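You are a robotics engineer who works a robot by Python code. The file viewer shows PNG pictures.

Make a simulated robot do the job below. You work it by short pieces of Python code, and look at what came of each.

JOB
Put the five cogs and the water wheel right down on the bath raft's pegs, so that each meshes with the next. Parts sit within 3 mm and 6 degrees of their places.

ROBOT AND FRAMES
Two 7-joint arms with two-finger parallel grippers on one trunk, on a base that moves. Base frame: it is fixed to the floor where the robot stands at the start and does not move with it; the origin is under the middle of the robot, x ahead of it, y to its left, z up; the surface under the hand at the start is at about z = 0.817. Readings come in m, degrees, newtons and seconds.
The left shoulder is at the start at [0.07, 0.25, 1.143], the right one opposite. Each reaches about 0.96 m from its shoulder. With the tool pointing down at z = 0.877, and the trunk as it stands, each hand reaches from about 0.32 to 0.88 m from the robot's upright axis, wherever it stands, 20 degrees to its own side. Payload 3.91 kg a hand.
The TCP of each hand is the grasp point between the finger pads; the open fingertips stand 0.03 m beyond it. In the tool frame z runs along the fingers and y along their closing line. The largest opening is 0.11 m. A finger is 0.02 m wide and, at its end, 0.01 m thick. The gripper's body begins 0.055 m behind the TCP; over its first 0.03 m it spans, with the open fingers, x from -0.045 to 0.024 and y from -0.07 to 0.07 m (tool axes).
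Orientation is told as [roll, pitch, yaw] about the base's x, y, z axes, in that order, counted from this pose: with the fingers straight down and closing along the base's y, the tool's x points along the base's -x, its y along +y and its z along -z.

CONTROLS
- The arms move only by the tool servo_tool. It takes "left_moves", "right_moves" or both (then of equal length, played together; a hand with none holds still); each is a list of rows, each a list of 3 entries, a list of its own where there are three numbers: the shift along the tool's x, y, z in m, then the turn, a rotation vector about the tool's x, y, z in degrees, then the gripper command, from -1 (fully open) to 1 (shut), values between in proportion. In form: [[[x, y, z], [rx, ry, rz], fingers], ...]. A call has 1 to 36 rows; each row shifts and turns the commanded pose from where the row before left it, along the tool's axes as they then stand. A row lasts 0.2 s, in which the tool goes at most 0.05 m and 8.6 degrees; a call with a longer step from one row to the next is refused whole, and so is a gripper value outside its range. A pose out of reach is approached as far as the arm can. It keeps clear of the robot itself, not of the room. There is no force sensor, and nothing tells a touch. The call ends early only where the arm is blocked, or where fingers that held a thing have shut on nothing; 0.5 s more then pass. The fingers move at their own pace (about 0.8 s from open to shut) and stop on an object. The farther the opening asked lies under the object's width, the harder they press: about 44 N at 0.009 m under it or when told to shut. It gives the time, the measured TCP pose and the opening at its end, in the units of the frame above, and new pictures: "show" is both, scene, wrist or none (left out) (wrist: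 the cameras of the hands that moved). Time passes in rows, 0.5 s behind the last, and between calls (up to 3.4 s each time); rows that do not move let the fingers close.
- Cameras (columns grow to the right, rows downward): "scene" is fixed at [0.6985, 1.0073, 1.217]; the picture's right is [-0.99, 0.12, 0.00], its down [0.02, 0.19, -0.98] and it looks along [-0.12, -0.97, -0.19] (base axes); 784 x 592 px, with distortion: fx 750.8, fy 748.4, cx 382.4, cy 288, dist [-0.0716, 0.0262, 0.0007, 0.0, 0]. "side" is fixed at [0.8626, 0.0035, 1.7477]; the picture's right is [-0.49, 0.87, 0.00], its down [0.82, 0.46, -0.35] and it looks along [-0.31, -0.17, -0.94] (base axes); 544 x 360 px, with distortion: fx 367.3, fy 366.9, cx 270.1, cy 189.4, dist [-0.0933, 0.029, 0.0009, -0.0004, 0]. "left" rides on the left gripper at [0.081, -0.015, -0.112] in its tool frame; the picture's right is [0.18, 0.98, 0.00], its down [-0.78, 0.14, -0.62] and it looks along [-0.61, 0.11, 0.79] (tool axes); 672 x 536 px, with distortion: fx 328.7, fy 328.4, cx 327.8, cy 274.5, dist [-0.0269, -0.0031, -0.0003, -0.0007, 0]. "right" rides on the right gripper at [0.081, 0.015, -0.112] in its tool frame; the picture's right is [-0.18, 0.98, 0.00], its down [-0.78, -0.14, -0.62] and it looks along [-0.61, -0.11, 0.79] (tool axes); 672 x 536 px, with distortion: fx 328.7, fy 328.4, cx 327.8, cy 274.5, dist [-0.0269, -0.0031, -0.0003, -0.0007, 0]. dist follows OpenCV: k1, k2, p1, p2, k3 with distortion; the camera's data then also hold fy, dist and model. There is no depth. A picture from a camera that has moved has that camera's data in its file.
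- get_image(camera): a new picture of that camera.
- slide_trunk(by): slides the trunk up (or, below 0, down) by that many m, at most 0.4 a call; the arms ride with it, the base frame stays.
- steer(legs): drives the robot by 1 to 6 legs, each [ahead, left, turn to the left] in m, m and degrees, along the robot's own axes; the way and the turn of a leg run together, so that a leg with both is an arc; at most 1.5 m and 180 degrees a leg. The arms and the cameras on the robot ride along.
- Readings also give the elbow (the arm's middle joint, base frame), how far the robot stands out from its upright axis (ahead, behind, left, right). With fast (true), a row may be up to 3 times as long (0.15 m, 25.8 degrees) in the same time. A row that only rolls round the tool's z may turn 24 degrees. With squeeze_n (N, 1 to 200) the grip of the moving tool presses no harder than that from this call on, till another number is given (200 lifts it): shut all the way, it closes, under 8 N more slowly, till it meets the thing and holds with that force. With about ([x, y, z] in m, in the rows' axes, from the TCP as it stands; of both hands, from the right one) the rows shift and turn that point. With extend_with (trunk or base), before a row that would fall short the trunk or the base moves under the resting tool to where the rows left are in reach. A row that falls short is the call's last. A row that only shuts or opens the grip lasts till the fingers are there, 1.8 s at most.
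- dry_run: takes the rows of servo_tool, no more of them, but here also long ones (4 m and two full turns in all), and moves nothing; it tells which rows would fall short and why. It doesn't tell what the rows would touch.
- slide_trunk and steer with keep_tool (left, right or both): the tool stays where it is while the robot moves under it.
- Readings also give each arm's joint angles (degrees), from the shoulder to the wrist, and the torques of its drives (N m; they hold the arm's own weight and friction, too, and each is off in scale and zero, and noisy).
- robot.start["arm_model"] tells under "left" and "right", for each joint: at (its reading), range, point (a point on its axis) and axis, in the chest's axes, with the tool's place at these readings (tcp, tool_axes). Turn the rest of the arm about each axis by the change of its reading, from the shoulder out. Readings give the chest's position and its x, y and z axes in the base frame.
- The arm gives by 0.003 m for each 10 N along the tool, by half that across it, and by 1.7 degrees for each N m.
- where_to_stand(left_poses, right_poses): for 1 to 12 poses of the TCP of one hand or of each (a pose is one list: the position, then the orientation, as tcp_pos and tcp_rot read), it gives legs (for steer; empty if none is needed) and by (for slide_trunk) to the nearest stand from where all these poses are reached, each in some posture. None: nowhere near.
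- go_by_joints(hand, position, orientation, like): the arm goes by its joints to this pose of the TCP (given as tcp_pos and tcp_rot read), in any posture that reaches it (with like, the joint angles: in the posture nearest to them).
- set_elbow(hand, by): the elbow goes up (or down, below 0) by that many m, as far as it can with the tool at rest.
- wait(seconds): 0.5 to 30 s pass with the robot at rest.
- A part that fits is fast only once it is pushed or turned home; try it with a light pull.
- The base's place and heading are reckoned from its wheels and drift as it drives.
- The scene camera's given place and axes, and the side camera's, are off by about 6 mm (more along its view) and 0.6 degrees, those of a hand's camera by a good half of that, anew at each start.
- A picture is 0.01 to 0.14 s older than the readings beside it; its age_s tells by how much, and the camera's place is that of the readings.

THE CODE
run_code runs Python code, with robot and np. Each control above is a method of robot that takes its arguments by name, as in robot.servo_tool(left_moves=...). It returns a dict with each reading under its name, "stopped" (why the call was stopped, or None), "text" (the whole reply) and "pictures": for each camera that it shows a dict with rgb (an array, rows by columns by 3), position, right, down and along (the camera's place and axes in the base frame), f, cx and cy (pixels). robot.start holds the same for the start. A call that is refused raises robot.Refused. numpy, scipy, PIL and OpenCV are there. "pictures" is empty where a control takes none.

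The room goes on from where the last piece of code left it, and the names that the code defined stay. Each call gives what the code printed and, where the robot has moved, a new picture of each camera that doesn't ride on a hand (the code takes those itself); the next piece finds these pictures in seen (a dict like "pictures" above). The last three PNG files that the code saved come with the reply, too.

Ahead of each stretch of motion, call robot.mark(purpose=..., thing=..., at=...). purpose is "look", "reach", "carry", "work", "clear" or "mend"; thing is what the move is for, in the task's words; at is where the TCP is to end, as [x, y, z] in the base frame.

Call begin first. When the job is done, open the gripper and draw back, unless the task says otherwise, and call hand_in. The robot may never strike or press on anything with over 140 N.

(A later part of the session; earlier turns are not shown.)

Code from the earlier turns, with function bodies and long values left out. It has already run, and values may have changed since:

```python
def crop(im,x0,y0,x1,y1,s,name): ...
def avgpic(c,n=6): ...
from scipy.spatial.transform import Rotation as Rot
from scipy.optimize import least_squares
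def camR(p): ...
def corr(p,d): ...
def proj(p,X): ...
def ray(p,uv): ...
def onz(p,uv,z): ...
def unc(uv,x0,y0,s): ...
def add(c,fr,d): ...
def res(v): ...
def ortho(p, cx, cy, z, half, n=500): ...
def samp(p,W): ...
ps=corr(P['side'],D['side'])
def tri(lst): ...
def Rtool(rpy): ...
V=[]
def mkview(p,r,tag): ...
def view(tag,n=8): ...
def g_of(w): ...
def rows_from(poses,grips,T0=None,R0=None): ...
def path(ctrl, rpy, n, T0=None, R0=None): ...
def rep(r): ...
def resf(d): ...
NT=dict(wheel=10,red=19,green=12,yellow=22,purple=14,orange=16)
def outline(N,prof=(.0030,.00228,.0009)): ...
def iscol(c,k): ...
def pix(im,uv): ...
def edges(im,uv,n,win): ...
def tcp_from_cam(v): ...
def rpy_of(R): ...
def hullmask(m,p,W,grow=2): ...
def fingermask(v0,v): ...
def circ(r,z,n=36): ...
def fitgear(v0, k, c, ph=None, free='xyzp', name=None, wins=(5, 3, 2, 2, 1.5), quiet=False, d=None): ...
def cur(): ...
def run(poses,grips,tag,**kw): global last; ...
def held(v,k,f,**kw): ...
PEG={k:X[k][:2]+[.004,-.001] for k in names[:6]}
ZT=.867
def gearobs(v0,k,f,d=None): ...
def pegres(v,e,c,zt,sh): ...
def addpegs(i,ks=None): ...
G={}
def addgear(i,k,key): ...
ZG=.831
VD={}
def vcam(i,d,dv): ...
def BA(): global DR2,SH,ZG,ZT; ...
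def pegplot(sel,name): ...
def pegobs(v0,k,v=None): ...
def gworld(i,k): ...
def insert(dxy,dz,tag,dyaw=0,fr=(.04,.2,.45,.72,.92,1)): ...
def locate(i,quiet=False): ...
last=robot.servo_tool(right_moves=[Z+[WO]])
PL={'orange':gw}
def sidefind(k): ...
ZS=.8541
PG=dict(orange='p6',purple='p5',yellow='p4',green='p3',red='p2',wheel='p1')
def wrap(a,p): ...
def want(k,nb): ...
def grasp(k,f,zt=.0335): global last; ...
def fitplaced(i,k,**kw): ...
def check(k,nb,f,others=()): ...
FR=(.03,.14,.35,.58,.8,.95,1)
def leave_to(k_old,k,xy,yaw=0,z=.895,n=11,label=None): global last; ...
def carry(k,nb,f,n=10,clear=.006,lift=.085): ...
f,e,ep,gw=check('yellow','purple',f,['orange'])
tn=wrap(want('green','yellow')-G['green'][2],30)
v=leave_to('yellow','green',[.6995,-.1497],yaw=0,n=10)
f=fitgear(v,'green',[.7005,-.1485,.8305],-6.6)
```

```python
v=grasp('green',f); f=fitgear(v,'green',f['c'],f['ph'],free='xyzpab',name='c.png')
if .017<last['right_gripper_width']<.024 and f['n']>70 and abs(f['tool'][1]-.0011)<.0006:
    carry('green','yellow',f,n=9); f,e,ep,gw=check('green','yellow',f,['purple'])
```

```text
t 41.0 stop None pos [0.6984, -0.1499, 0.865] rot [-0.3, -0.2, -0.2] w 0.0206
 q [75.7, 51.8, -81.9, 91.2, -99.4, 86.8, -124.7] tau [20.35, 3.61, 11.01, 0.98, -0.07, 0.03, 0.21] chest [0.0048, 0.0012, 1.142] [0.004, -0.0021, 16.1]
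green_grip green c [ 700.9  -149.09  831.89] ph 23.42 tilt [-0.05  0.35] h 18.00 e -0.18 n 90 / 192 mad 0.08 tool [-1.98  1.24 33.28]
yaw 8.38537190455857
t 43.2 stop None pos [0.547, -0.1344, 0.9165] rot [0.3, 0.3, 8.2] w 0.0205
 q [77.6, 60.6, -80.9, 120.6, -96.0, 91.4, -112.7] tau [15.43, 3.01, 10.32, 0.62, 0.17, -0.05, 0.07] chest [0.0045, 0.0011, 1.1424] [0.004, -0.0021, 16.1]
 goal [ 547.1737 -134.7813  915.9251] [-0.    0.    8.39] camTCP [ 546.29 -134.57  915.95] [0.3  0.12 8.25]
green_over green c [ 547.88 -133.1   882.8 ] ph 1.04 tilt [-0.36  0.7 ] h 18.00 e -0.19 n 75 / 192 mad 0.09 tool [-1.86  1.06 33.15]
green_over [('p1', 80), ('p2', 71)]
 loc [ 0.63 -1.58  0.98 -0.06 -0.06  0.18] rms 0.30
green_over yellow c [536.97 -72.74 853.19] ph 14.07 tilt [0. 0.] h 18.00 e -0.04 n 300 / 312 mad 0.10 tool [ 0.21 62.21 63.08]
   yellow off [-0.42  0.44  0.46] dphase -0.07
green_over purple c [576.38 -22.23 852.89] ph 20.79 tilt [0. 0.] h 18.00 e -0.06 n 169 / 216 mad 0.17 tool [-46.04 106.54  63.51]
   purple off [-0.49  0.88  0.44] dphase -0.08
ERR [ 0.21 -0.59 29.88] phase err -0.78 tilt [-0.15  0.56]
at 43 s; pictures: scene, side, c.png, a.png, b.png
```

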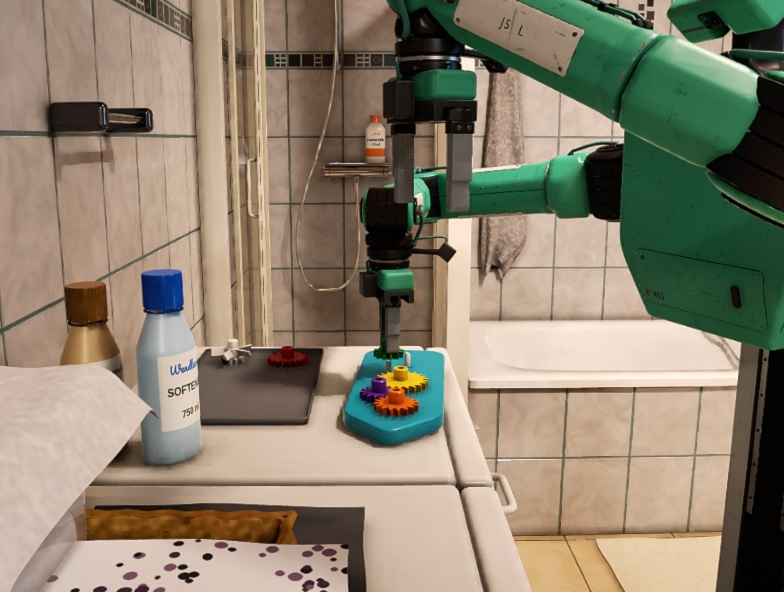

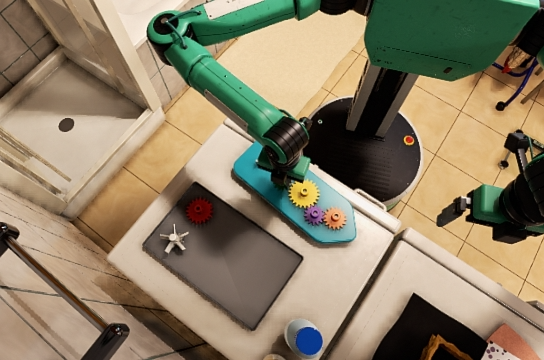

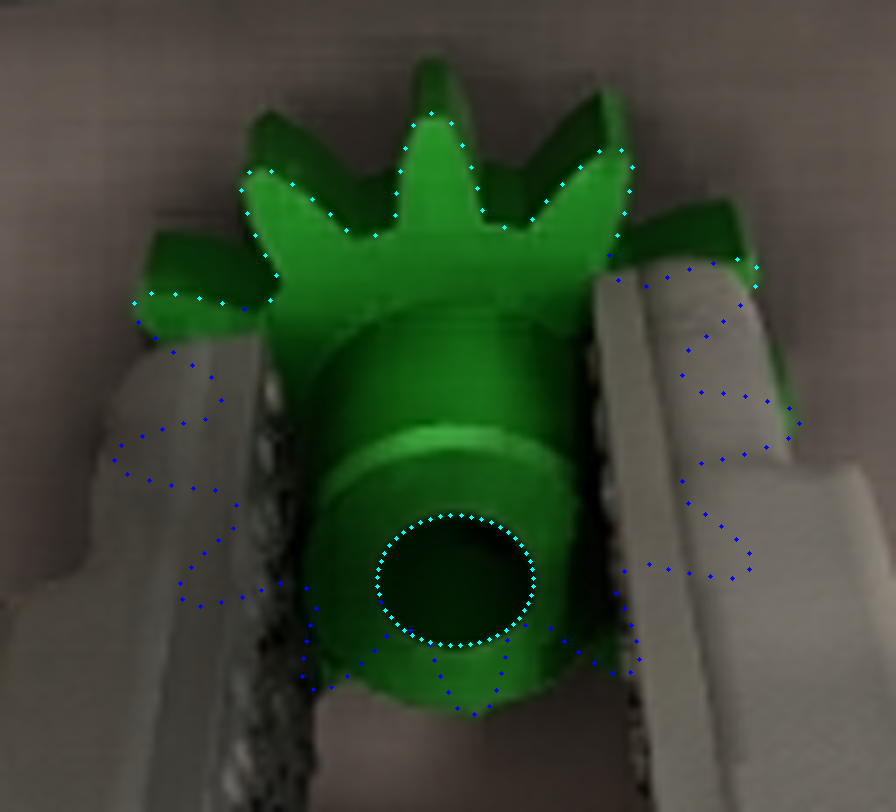

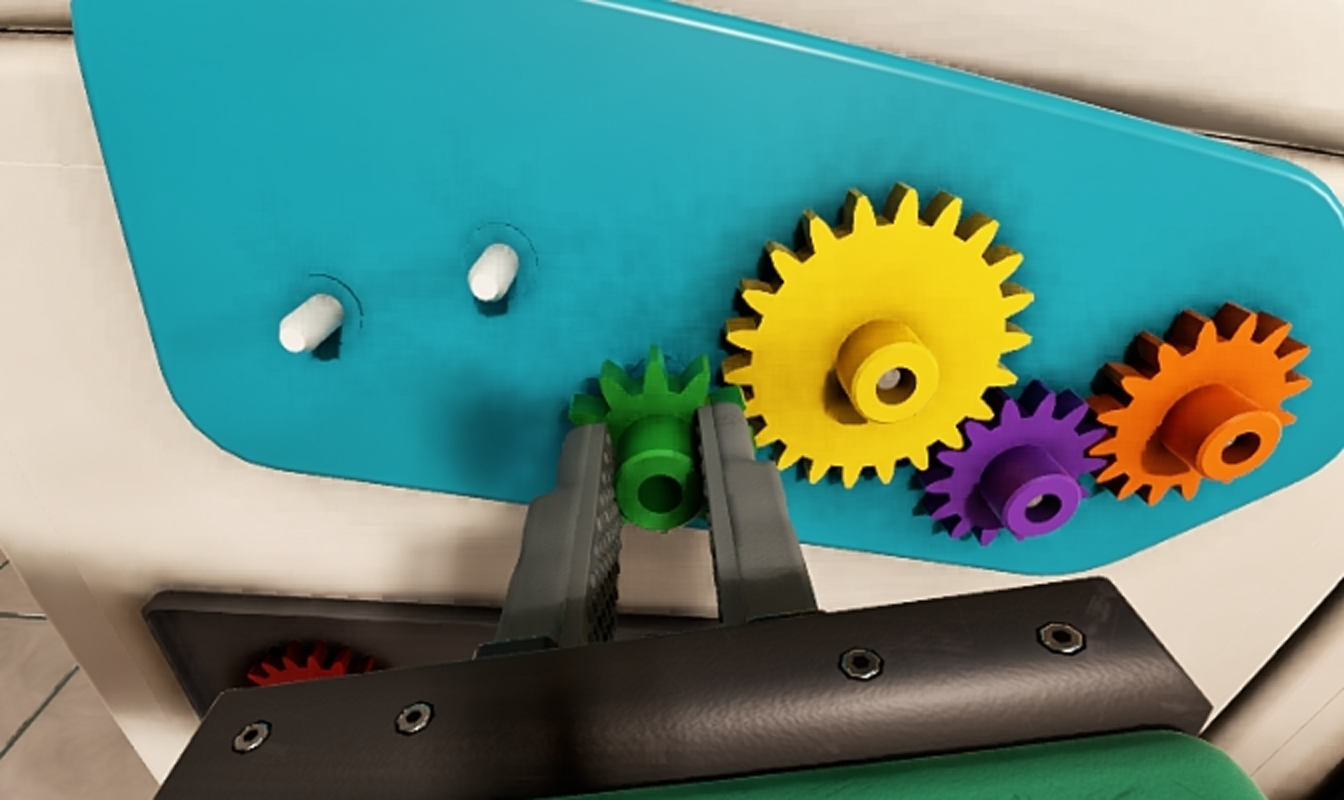

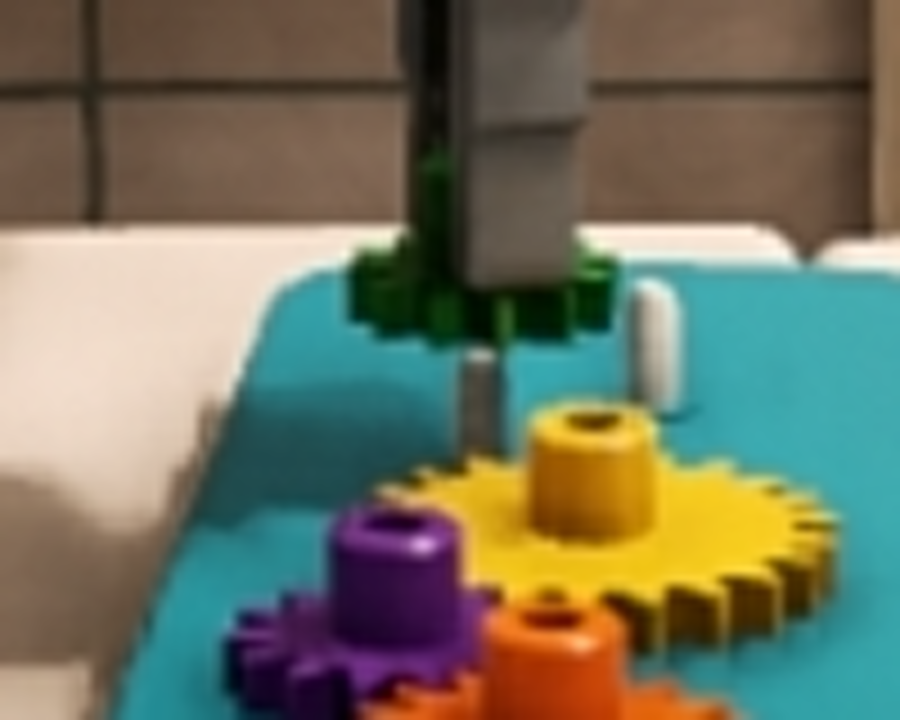

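```python
v=insert((-.2,.7),29.9,'green_down',dyaw=.7,fr=FR); f,e,ep,gw=check('green','yellow',f,['purple'])
```

```text
t 44.8 stop None pos [0.5467, -0.1323, 0.8876] rot [0.2, -0.1, 9.1] w 0.0205
 q [74.8, 60.2, -82.3, 120.2, -99.6, 88.7, -113.6] tau [13.2, 3.5, 8.38, 1.15, 0.05, -0.05, 0.1] chest [0.0042, 0.0004, 1.1429] [0.004, -0.0021, 16.1]
 goal [ 546.0893 -133.8738  886.0476] [0.3  0.12 8.95] camTCP [ 546.52 -134.03  886.34] [ 0.18 -0.27  9.  ]
green_down green c [ 548.42 -132.35  852.99] ph 2.36 tilt [0.11 0.43] h 18.00 e -0.20 n 82 / 192 mad 0.09 tool [-1.99  1.25 33.36]
green_down [('p1', 96), ('p2', 88)]
 loc [-0.01 -1.73  1.17  0.02 -0.04  0.32] rms 0.32
green_down yellow c [537.84 -72.77 853.11] ph 14.02 tilt [0. 0.] h 18.00 e -0.09 n 276 / 312 mad 0.16 tool [-0.85 61.76 33.42]
   yellow off [-0.48  0.53  0.62] dphase 0.09
green_down purple c [577.89 -21.91 852.18] ph 20.63 tilt [0. 0.] h 18.00 e -0.05 n 114 / 216 mad 0.08 tool [-48.36 105.73  34.71]
   purple off [-0.03  1.43  0.01] dphase -0.01
ERR [0.04 0.41 0.23] phase err 0.84 tilt [0.39 0.32]
at 45 s; pictures: scene, side, a.png, b.png
```

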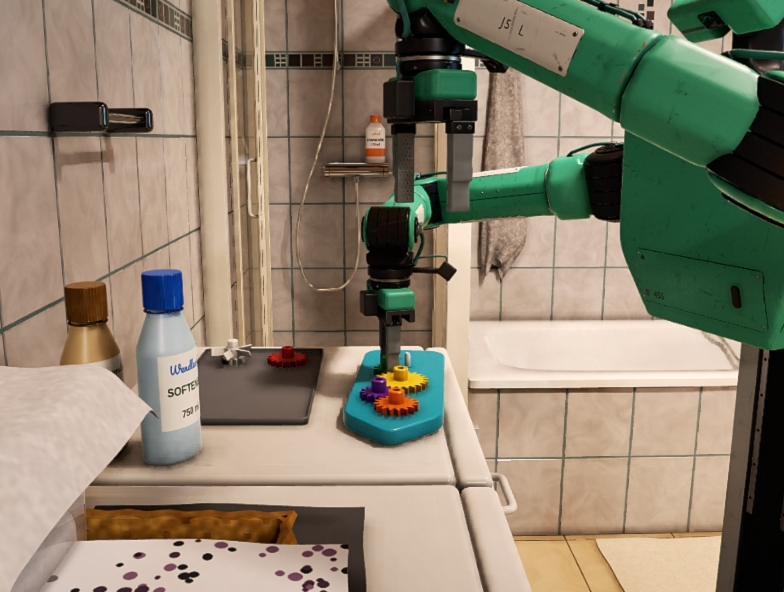

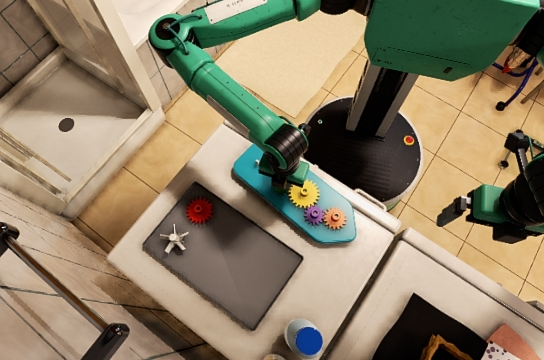

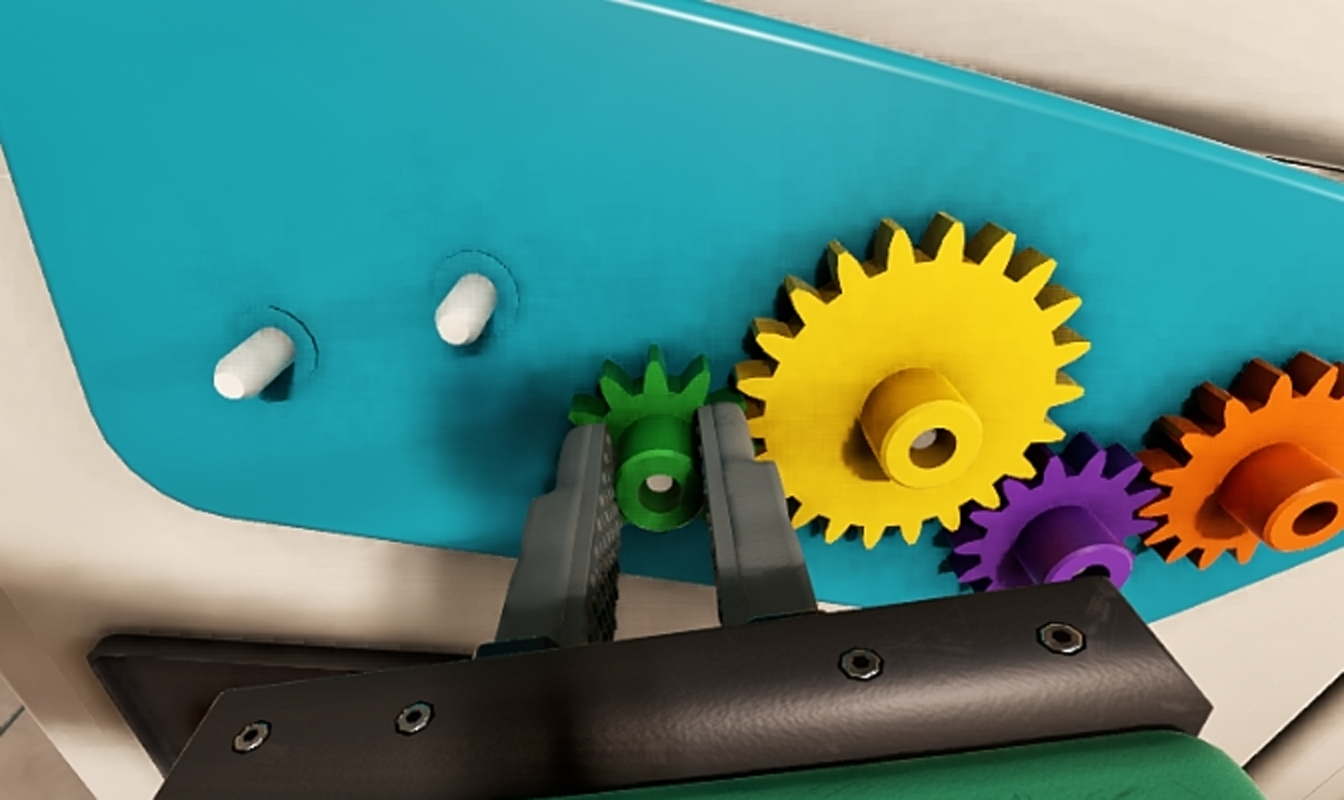

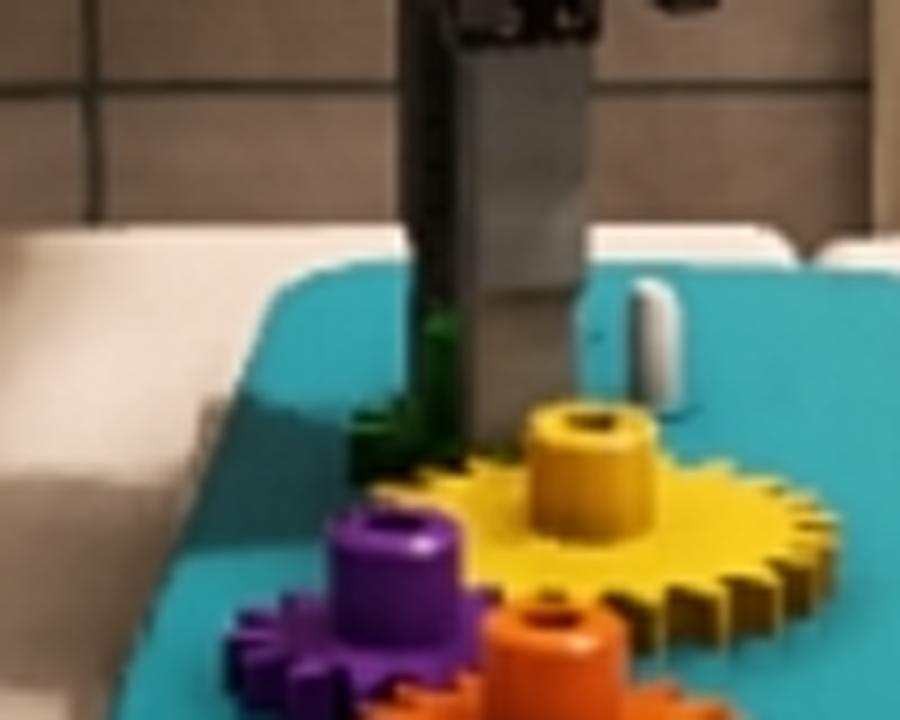

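```python
sh_=onz(ps,[(165,120),(130,160),(80,218)],0.0); print('shower front edge',sh_); assert sh_[:,1].max()<-.75
PL['green']=(np.r_[PEG['p3'],ZS],gw[1],gw[2])
tn=wrap(want('red','green')-G['red'][2],360/19); print('turn needed',tn,sidefind('red'))
v=leave_to('green','red',[.7065,-.2955],yaw=0,n=10)
crop(v['rgb'],0,0,672,400,2,'a.png')
f=fitgear(v,'red',[.7075,-.294,.8305],-.6)
```

```text
shower front edge [[ 0.2113 -1.0178  0.    ]
 [ 0.5046 -1.0405  0.    ]
 [ 0.8918 -1.0717  0.    ]]
turn needed -7.965307003541845 (array([ 0.7044, -0.2935,  0.832 ]), np.int32(500))
every row is in reach
t 47.8 stop None pos [0.7057, -0.2949, 0.8936] rot [0.0, 0.3, 0.4] w 0.0444
 q [76.9, 65.9, -80.3, 89.9, -95.4, 87.7, -140.6] tau [16.69, 4.34, 11.29, 0.59, -0.08, 0.0, 0.2] chest [0.0048, 0.0009, 1.1408] [0.004, -0.0021, 16.1]
 goal [ 706.5 -295.5  895. ] [-0.  0.  0.] camTCP [ 707.95 -295.71  893.16] [-0.17  0.2   0.16]
red_above red c [ 708.95 -293.91  831.15] ph 18.26 tilt [0. 0.] h 18.00 e -0.08 n 233 / 276 mad 0.17 tool [-1.22  1.99 62.  ]
at 48 s; pictures: scene, side, a.png
```

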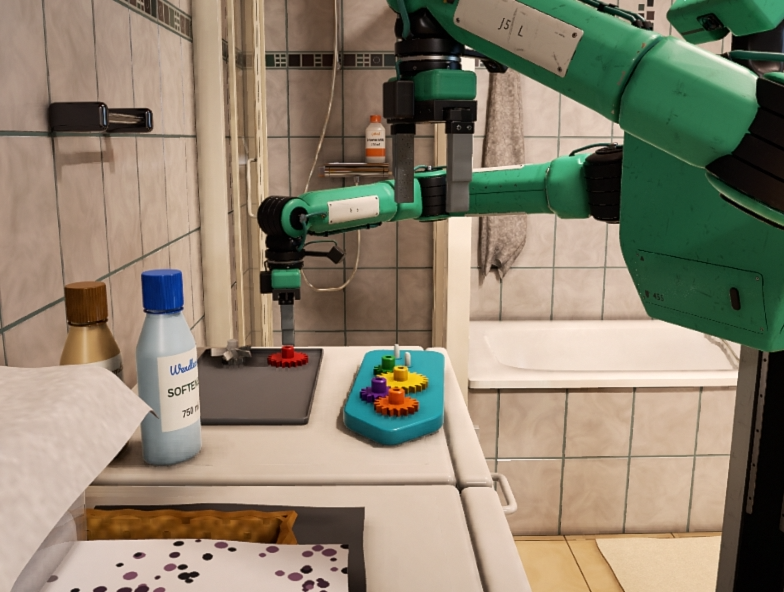

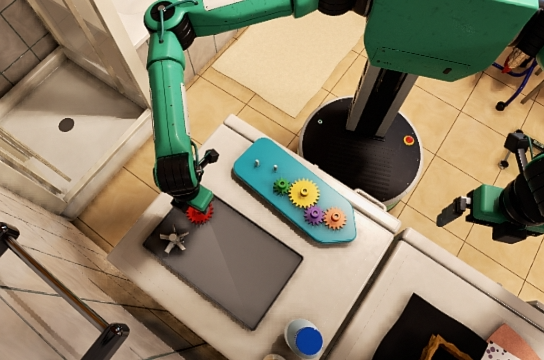

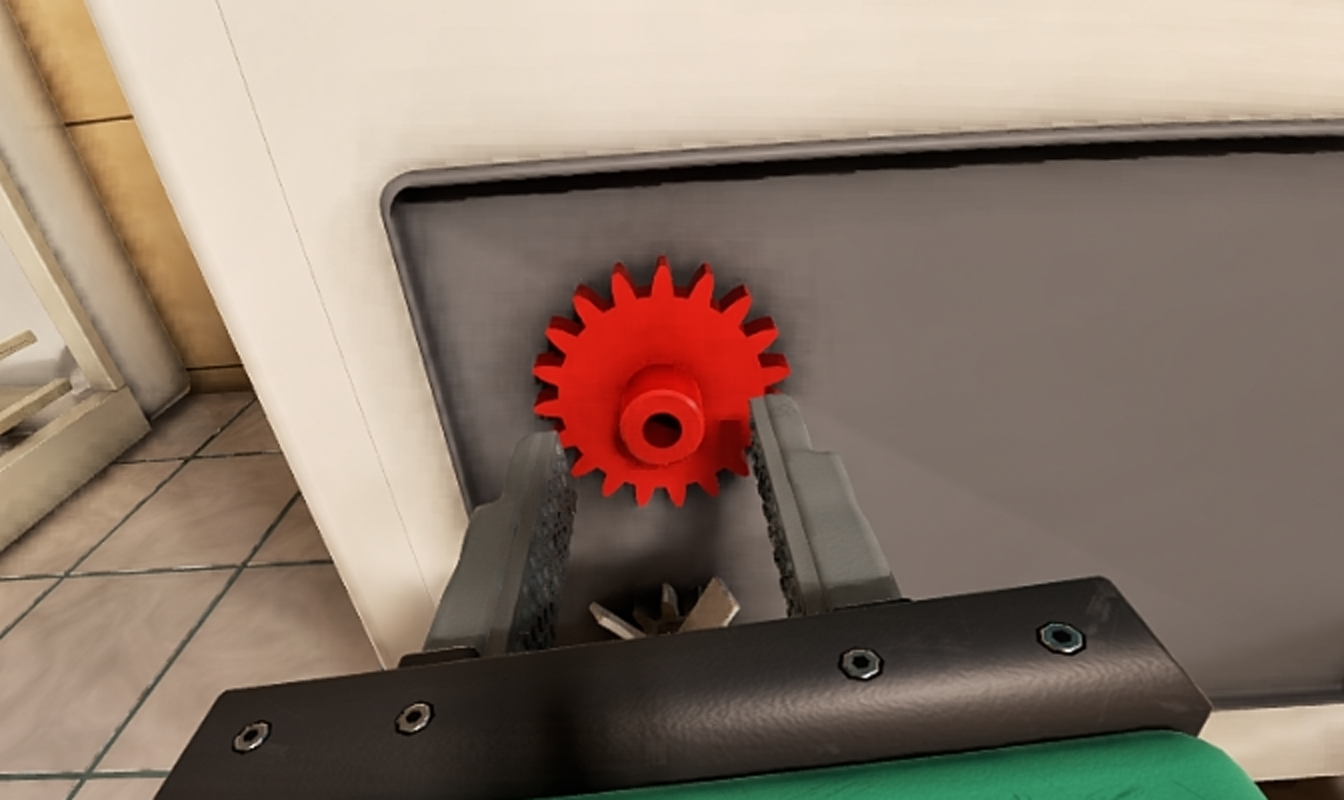

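```python
T,R=cur(); print(robot.dry_run(right_moves=rows_from([(np.r_[PEG['p2'],.92],Rtool([0,0,-8])),(np.r_[PEG['p2'],.885],Rtool([0,0,-8]))],[1,1],T,R))['text'])
v=grasp('red',f); f=fitgear(v,'red',f['c'],f['ph'],free='xyzpab')
if .017<last['right_gripper_width']<.024 and f['n']>120 and abs(f['tool'][1]-.0011)<.0006:
    carry('red','green',f,n=11); f,e,ep,gw=check('red','green',f,['yellow'])
```

```text
every row is in reach
t 50.2 stop None pos [0.7086, -0.2937, 0.8656] rot [0.1, -0.2, 0.2] w 0.0195
 q [74.4, 65.3, -81.0, 89.0, -96.5, 84.5, -140.7] tau [16.3, 4.84, 10.24, 1.22, 0.07, -0.01, 0.17] chest [0.0046, 0.001, 1.1408] [0.004, -0.0021, 16.1]
red_grip red c [ 708.44 -293.13  832.13] ph 18.11 tilt [-0.29  0.37] h 18.00 e -0.13 n 196 / 276 mad 0.12 tool [-0.2   1.18 33.35]
yaw -7.494498655612302
t 52.9 stop None pos [0.5118, -0.1749, 0.9152] rot [0.3, 0.2, -7.6] w 0.0195
 q [76.8, 68.7, -81.2, 127.8, -95.7, 89.8, -97.6] tau [12.64, 3.89, 9.23, 0.4, -0.04, -0.06, 0.06] chest [0.005, -0.0003, 1.1426] [0.004, -0.0021, 16.1]
 goal [ 511.9279 -175.4177  916.0001] [ 0.    0.   -7.49] camTCP [ 511.08 -174.32  915.49] [ 0.31  0.31 -7.61]
red_over red c [ 511.13 -172.93  882.3 ] ph 10.25 tilt [0.13 0.95] h 18.00 e -0.12 n 194 / 276 mad 0.12 tool [-0.05  1.21 33.19]
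red_over [('p1', 33)]
 loc [-0.07 -2.87  0.17 -0.03  0.   -0.01] rms 0.22
red_over green c [ 549.37 -131.38  853.11] ph 2.73 tilt [0. 0.] h 18.00 e -0.10 n 103 / 192 mad 0.10 tool [-32.6   47.31  62.46]
   green off [ 1.04 -0.23 -0.46] dphase 0.03
red_over yellow c [538.11 -71.4  853.28] ph 14.12 tilt [0. 0.] h 18.00 e -0.09 n 309 / 312 mad 0.16 tool [-13.5  105.27  62.69]
   yellow off [ 0.19  0.35 -0.1 ] dphase -0.23
ERR [-0.48 -1.   28.49] phase err -0.08 tilt [0.33 0.8 ]
at 53 s; pictures: scene, side, a.png, b.png
```

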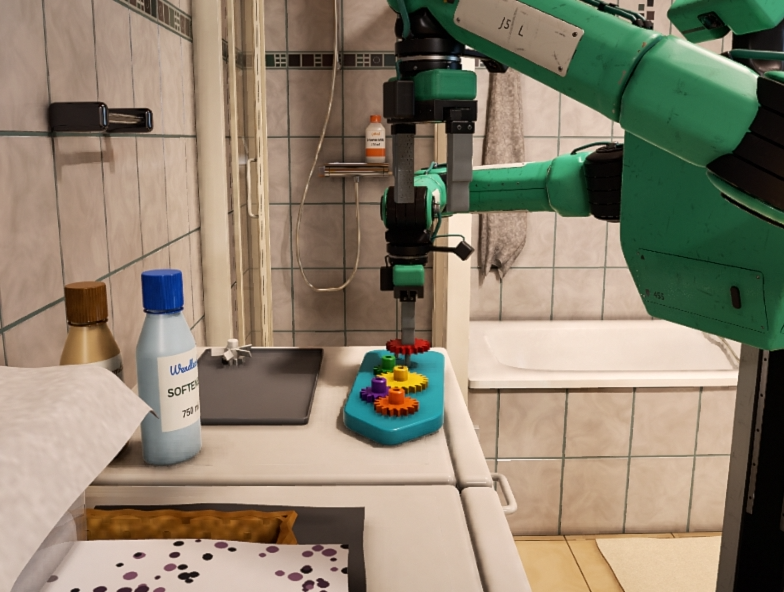

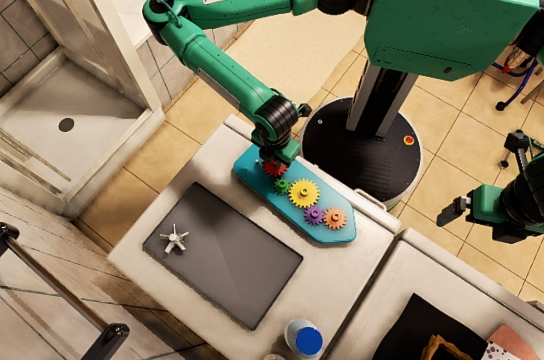

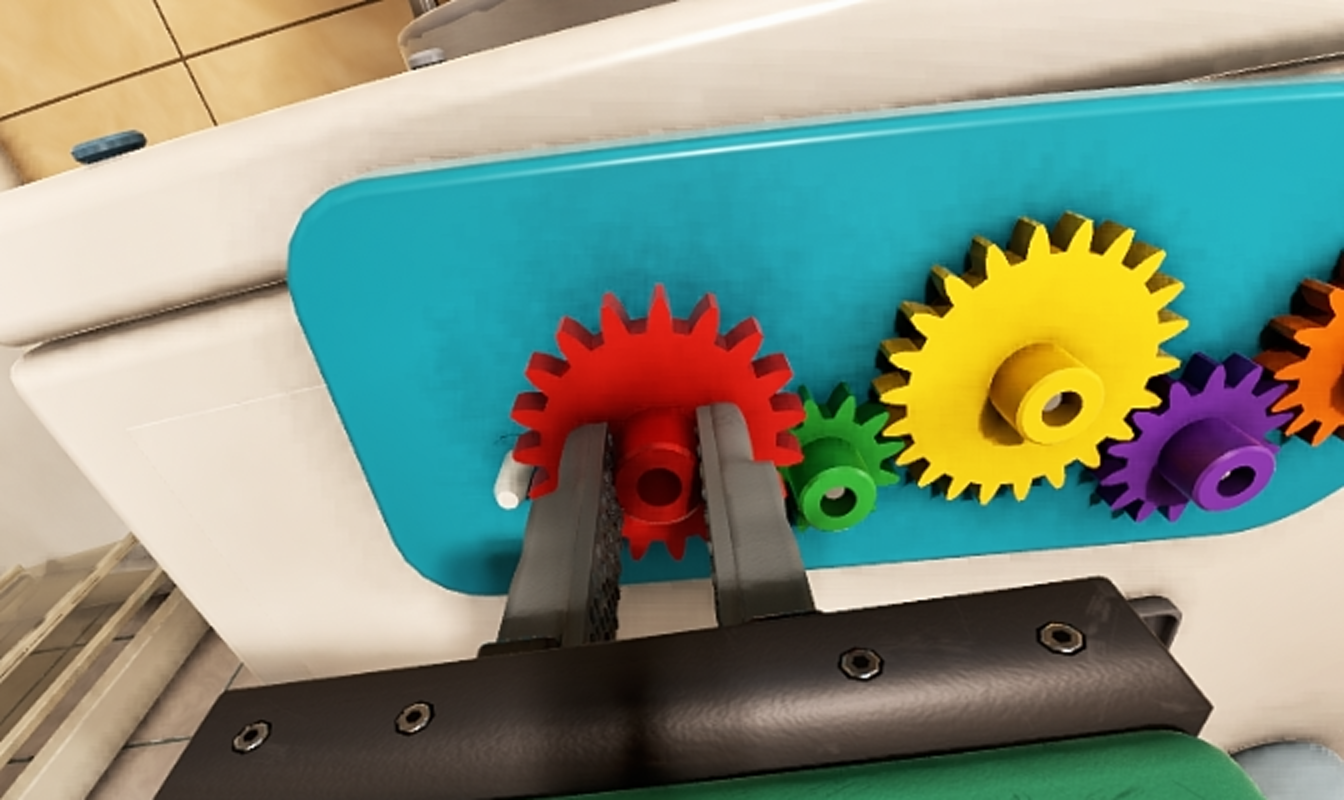

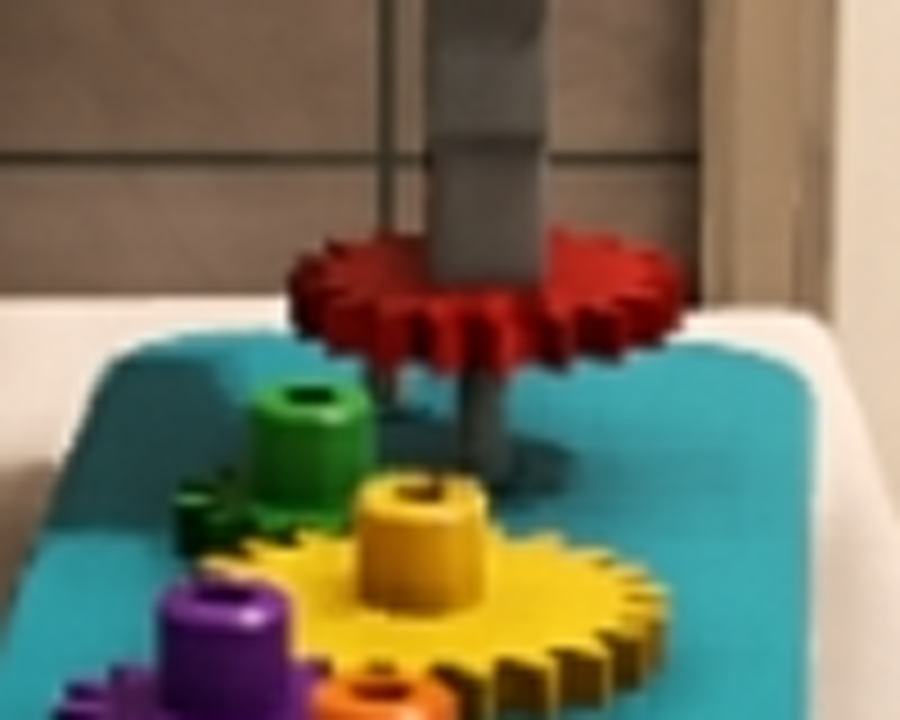

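```python
v=insert((.85,.9),28.8,'red_down',fr=FR); f,e,ep,gw=check('red','green',f,['yellow'])
```

```text
t 54.4 stop None pos [0.5121, -0.1737, 0.8881] rot [0.3, 0.2, -7.6] w 0.0195
 q [73.9, 68.2, -82.6, 127.0, -99.1, 87.2, -97.8] tau [12.68, 3.91, 9.61, 0.91, -0.08, 0.05, 0.12] chest [0.005, -0.0002, 1.1426] [0.004, -0.0021, 16.1]
 goal [ 511.9284 -173.4235  886.6863] [ 0.31  0.31 -7.61] camTCP [ 513.16 -175.29  887.72] [ 0.32  0.35 -7.69]
red_down red c [ 513.27 -173.9   854.49] ph 10.17 tilt [0.1  0.85] h 18.00 e -0.08 n 199 / 276 mad 0.09 tool [-0.13  1.21 33.24]
red_down [('p1', 65)]
 loc [-0.67 -1.72 -0.63  0.01 -0.02 -0.01] rms 0.37
red_down green c [ 550.19 -132.89  853.5 ] ph 2.60 tilt [0. 0.] h 18.00 e -0.13 n 111 / 192 mad 0.14 tool [-31.23  46.79  34.29]
   green off [ 1.25 -0.62 -0.81] dphase -0.13
red_down yellow c [539.24 -72.95 853.46] ph 14.00 tilt [0. 0.] h 18.00 e -0.15 n 307 / 312 mad 0.15 tool [-12.36 104.72  34.77]
   yellow off [ 0.7  -0.07 -0.64] dphase -0.12
ERR [ 1.11 -0.73 -0.11] phase err -0.25 tilt [0.34 0.68]
at 54 s; pictures: scene, side, a.png, b.png
```

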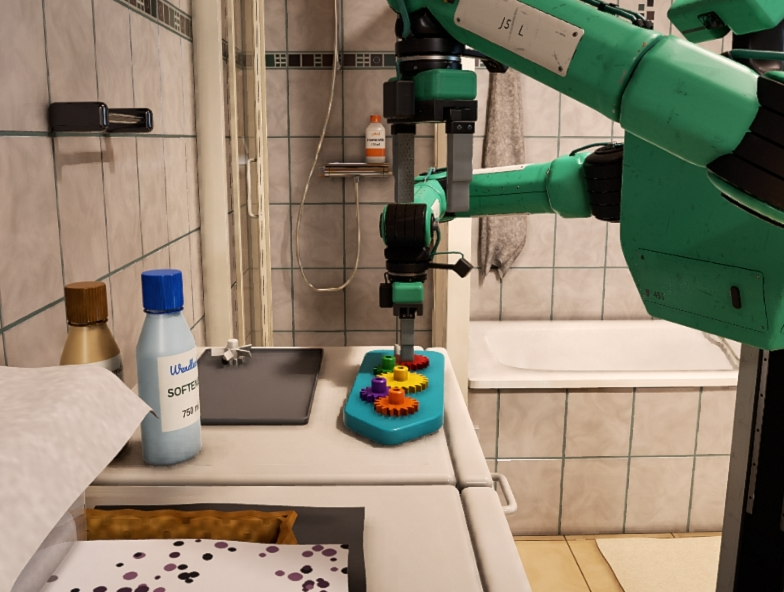

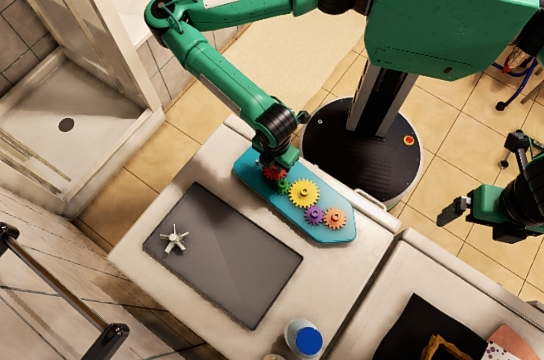

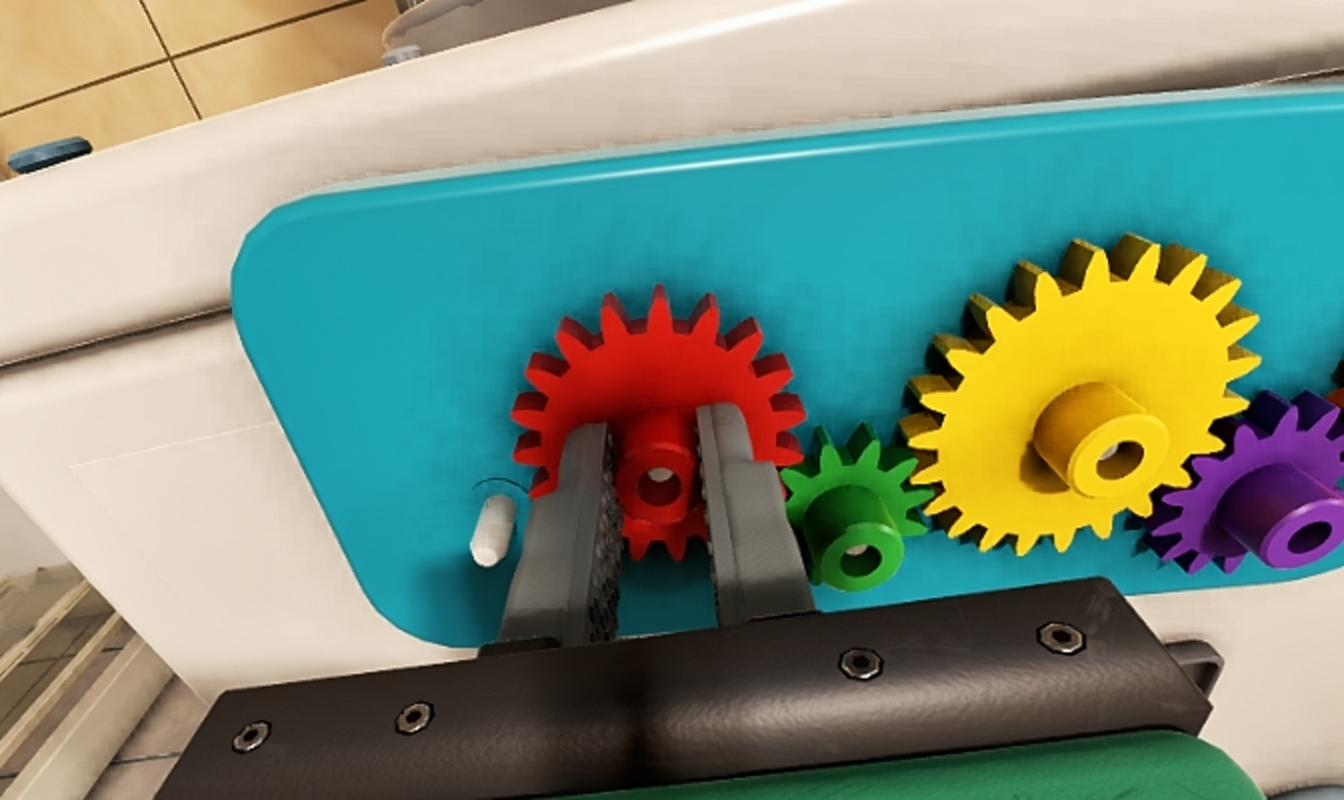

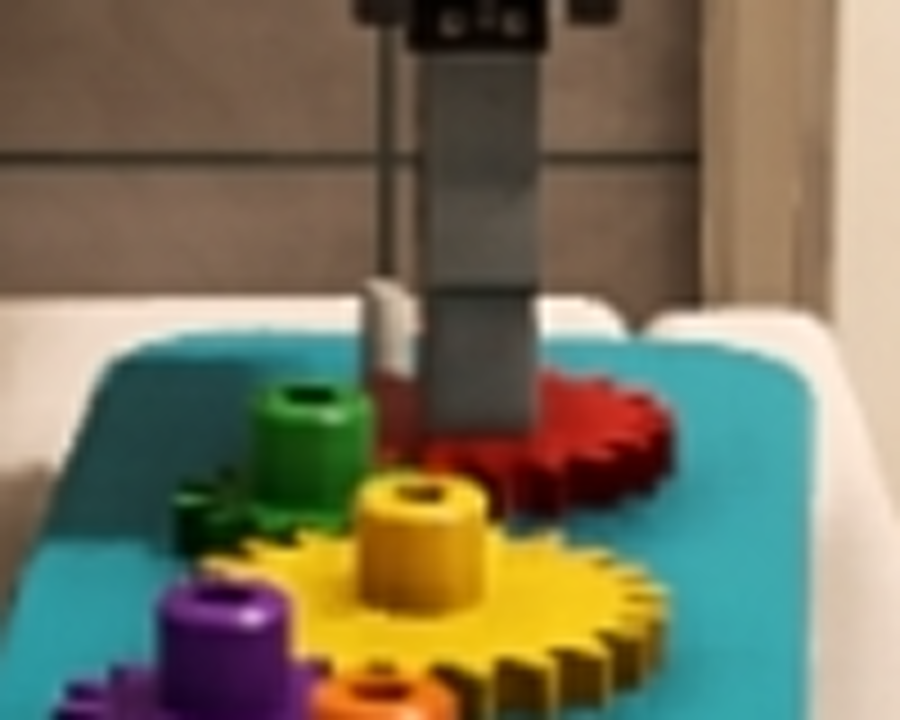

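```python
PL['red']=(np.r_[PEG['p2'],ZS],gw[1],gw[2]); fred=f
c2=vcam(2,DR2,VD[2]); U=lambda a:unc(a,50,95,7)
up={3:(105,180),2:(725,200),1:(1032,758),0:(685,1010),4:(157,722)}; lo={2:(705,108),1:(1080,628),0:(806,940)}
def Rz(a): return Rot.from_euler('z',a,degrees=True).as_matrix()
def fw(x):
    c=np.r_[x[:2],ZG*1000]; r=[]
    for j,u in up.items(): r+=list(proj(c2,(c+Rz(72*j)@x[2:5])/1000)[0]-U(u))
    for j,u in lo.items(): r+=list(proj(c2,(c+Rz(72*j)@x[5:8])/1000)[0]-U(u))
    r+=list(proj(c2,(c+[0,0,x[8]])/1000)[0]-U((455,672)))
    for j,u in{6:(415,335),5:(535,278),3:(840,435)}.items(): r+=list(proj(c2,(c+Rz(x[9]+36*j)@[x[10],0,0])/1000)[0]-U(u))
    for j,u in{6:(470,293),5:(600,240),4:(760,280),3:(885,402),2:(928,545)}.items(): r+=list(proj(c2,(c+Rz(x[9]+36*j)@[x[10],0,-10])/1000)[0]-U(u))
    return np.array(r)
sw=least_squares(fw,[806,-304,40,-5,18,40,5,5,32,0,21]); print(sw.x.round(2),sw.fun.round(1))
print([(i,v['tag']) for i,v in enumerate(V)])
crop(avgpic('scene',3)[0]['rgb'],205,330,260,375,18,'a.png'); crop(V[3]['rgb'],60,270,210,365,8,'b.png')
```

```text
[ 806.62 -304.59   38.04   -1.82   16.01   37.91    4.68    4.3    30.06    2.41   20.77] [-0.1  0.1  0.1  0.   0.1 -0.5 -0.3 -0.  -0.1  0.1  0.1  0.1  0.1 -0.3 -0.1  0.2  0.4  0.5 -0.3 -0.3  0.5 -0.7 -0.1  0.6  0.7  0.6 -0.5 -0.1 -0.5  0.  -0.2
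 -0.2  0.1  0. ]
[(0, 'start'), (1, 'turned'), (2, 'orange_above'), (3, 'orange_at'), (4, 'orange_grip'), (5, 'orange_near'), (6, 'orange_over'), (7, 'orange_down'), (8, 'orange_free'), (9, 'purple_above'), (10, 'purple_grip'), (11, 'purple_over'), (12, 'purple_down'), (13, 'yellow_above'), (14, 'yellow_grip'), (15, 'yellow_over'), (16, 'yellow_down'), (17, 'green_above'), (18, 'green_grip'), (19, 'green_over'), (20, 'green_down'), (21, 'red_above'), (22, 'red_grip'), (23, 'red_over'), (24, 'red_down')]
at 54 s; pictures: a.png, b.png
```

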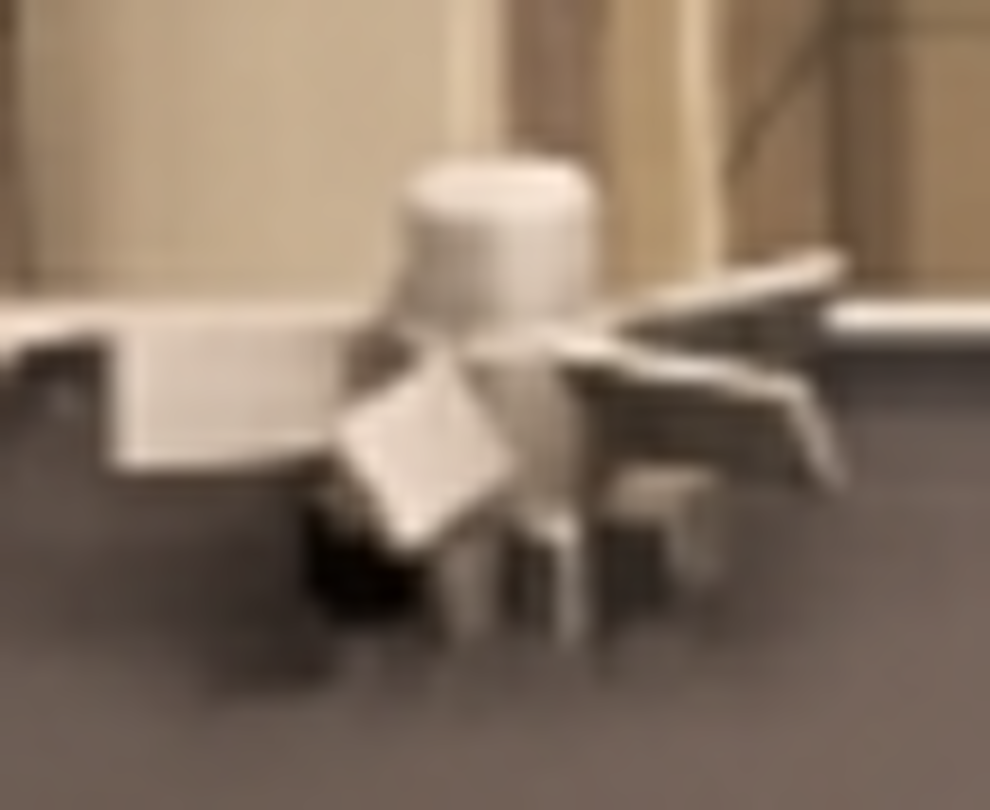

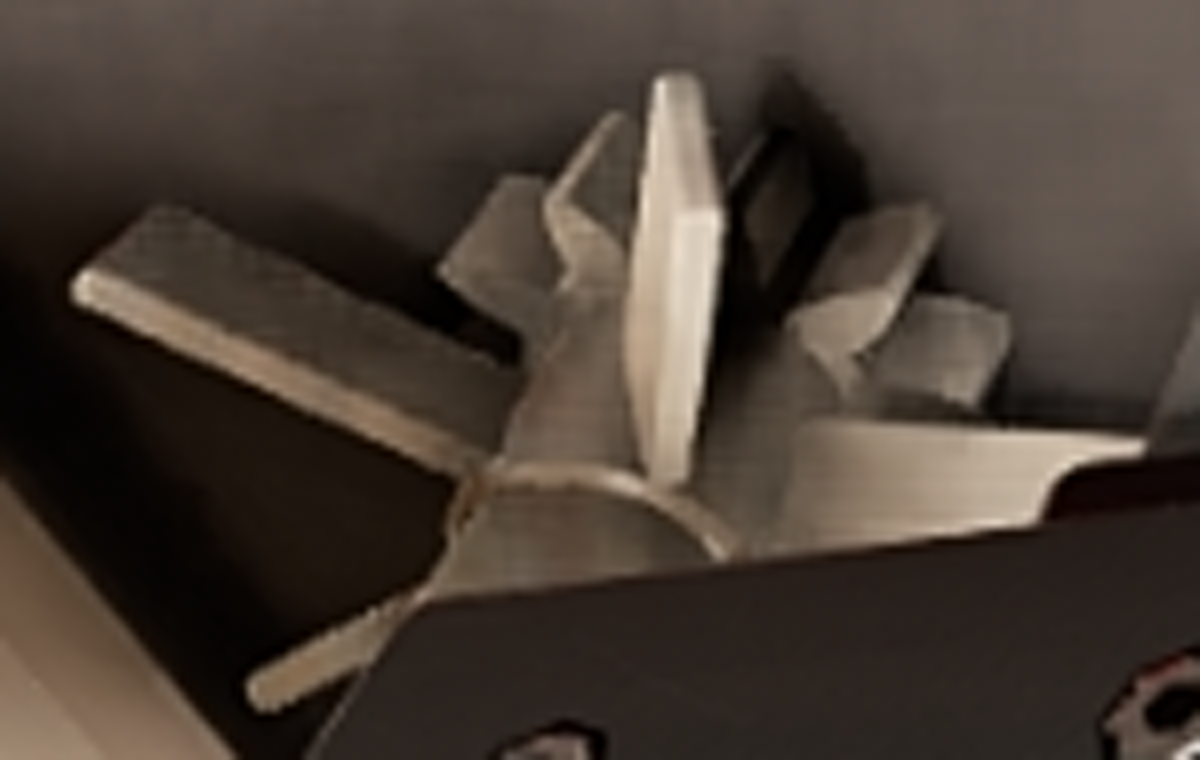

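```python
print('turn needed',wrap(want('wheel','red')-2.3,36))
v=leave_to('red','wheel',[.8045,-.3057],yaw=-4,z=.906,n=12,label='water wheel')
crop(v['rgb'],0,0,672,400,2,'a.png'); crop(v['rgb'],245,120,415,280,7,'b.png')
```

```text
turn needed -13.428875783230595
every row is in reach
t 58.1 stop None pos [0.8046, -0.3064, 0.9071] rot [-0.2, 0.0, -3.9] w 0.0433
 q [80.6, 54.2, -80.1, 65.3, -96.2, 89.6, -149.5] tau [21.37, 2.45, 9.5, 0.42, 0.13, 0.18, 0.16] chest [0.0052, 0.0, 1.1423] [0.004, -0.0021, 16.1]
 goal [ 804.5 -305.7  906. ] [ 0.  0. -4.] camTCP [ 805.38 -307.07  906.36] [-0.23 -0.   -3.87]
at 58 s; pictures: scene, side, a.png, b.png
```

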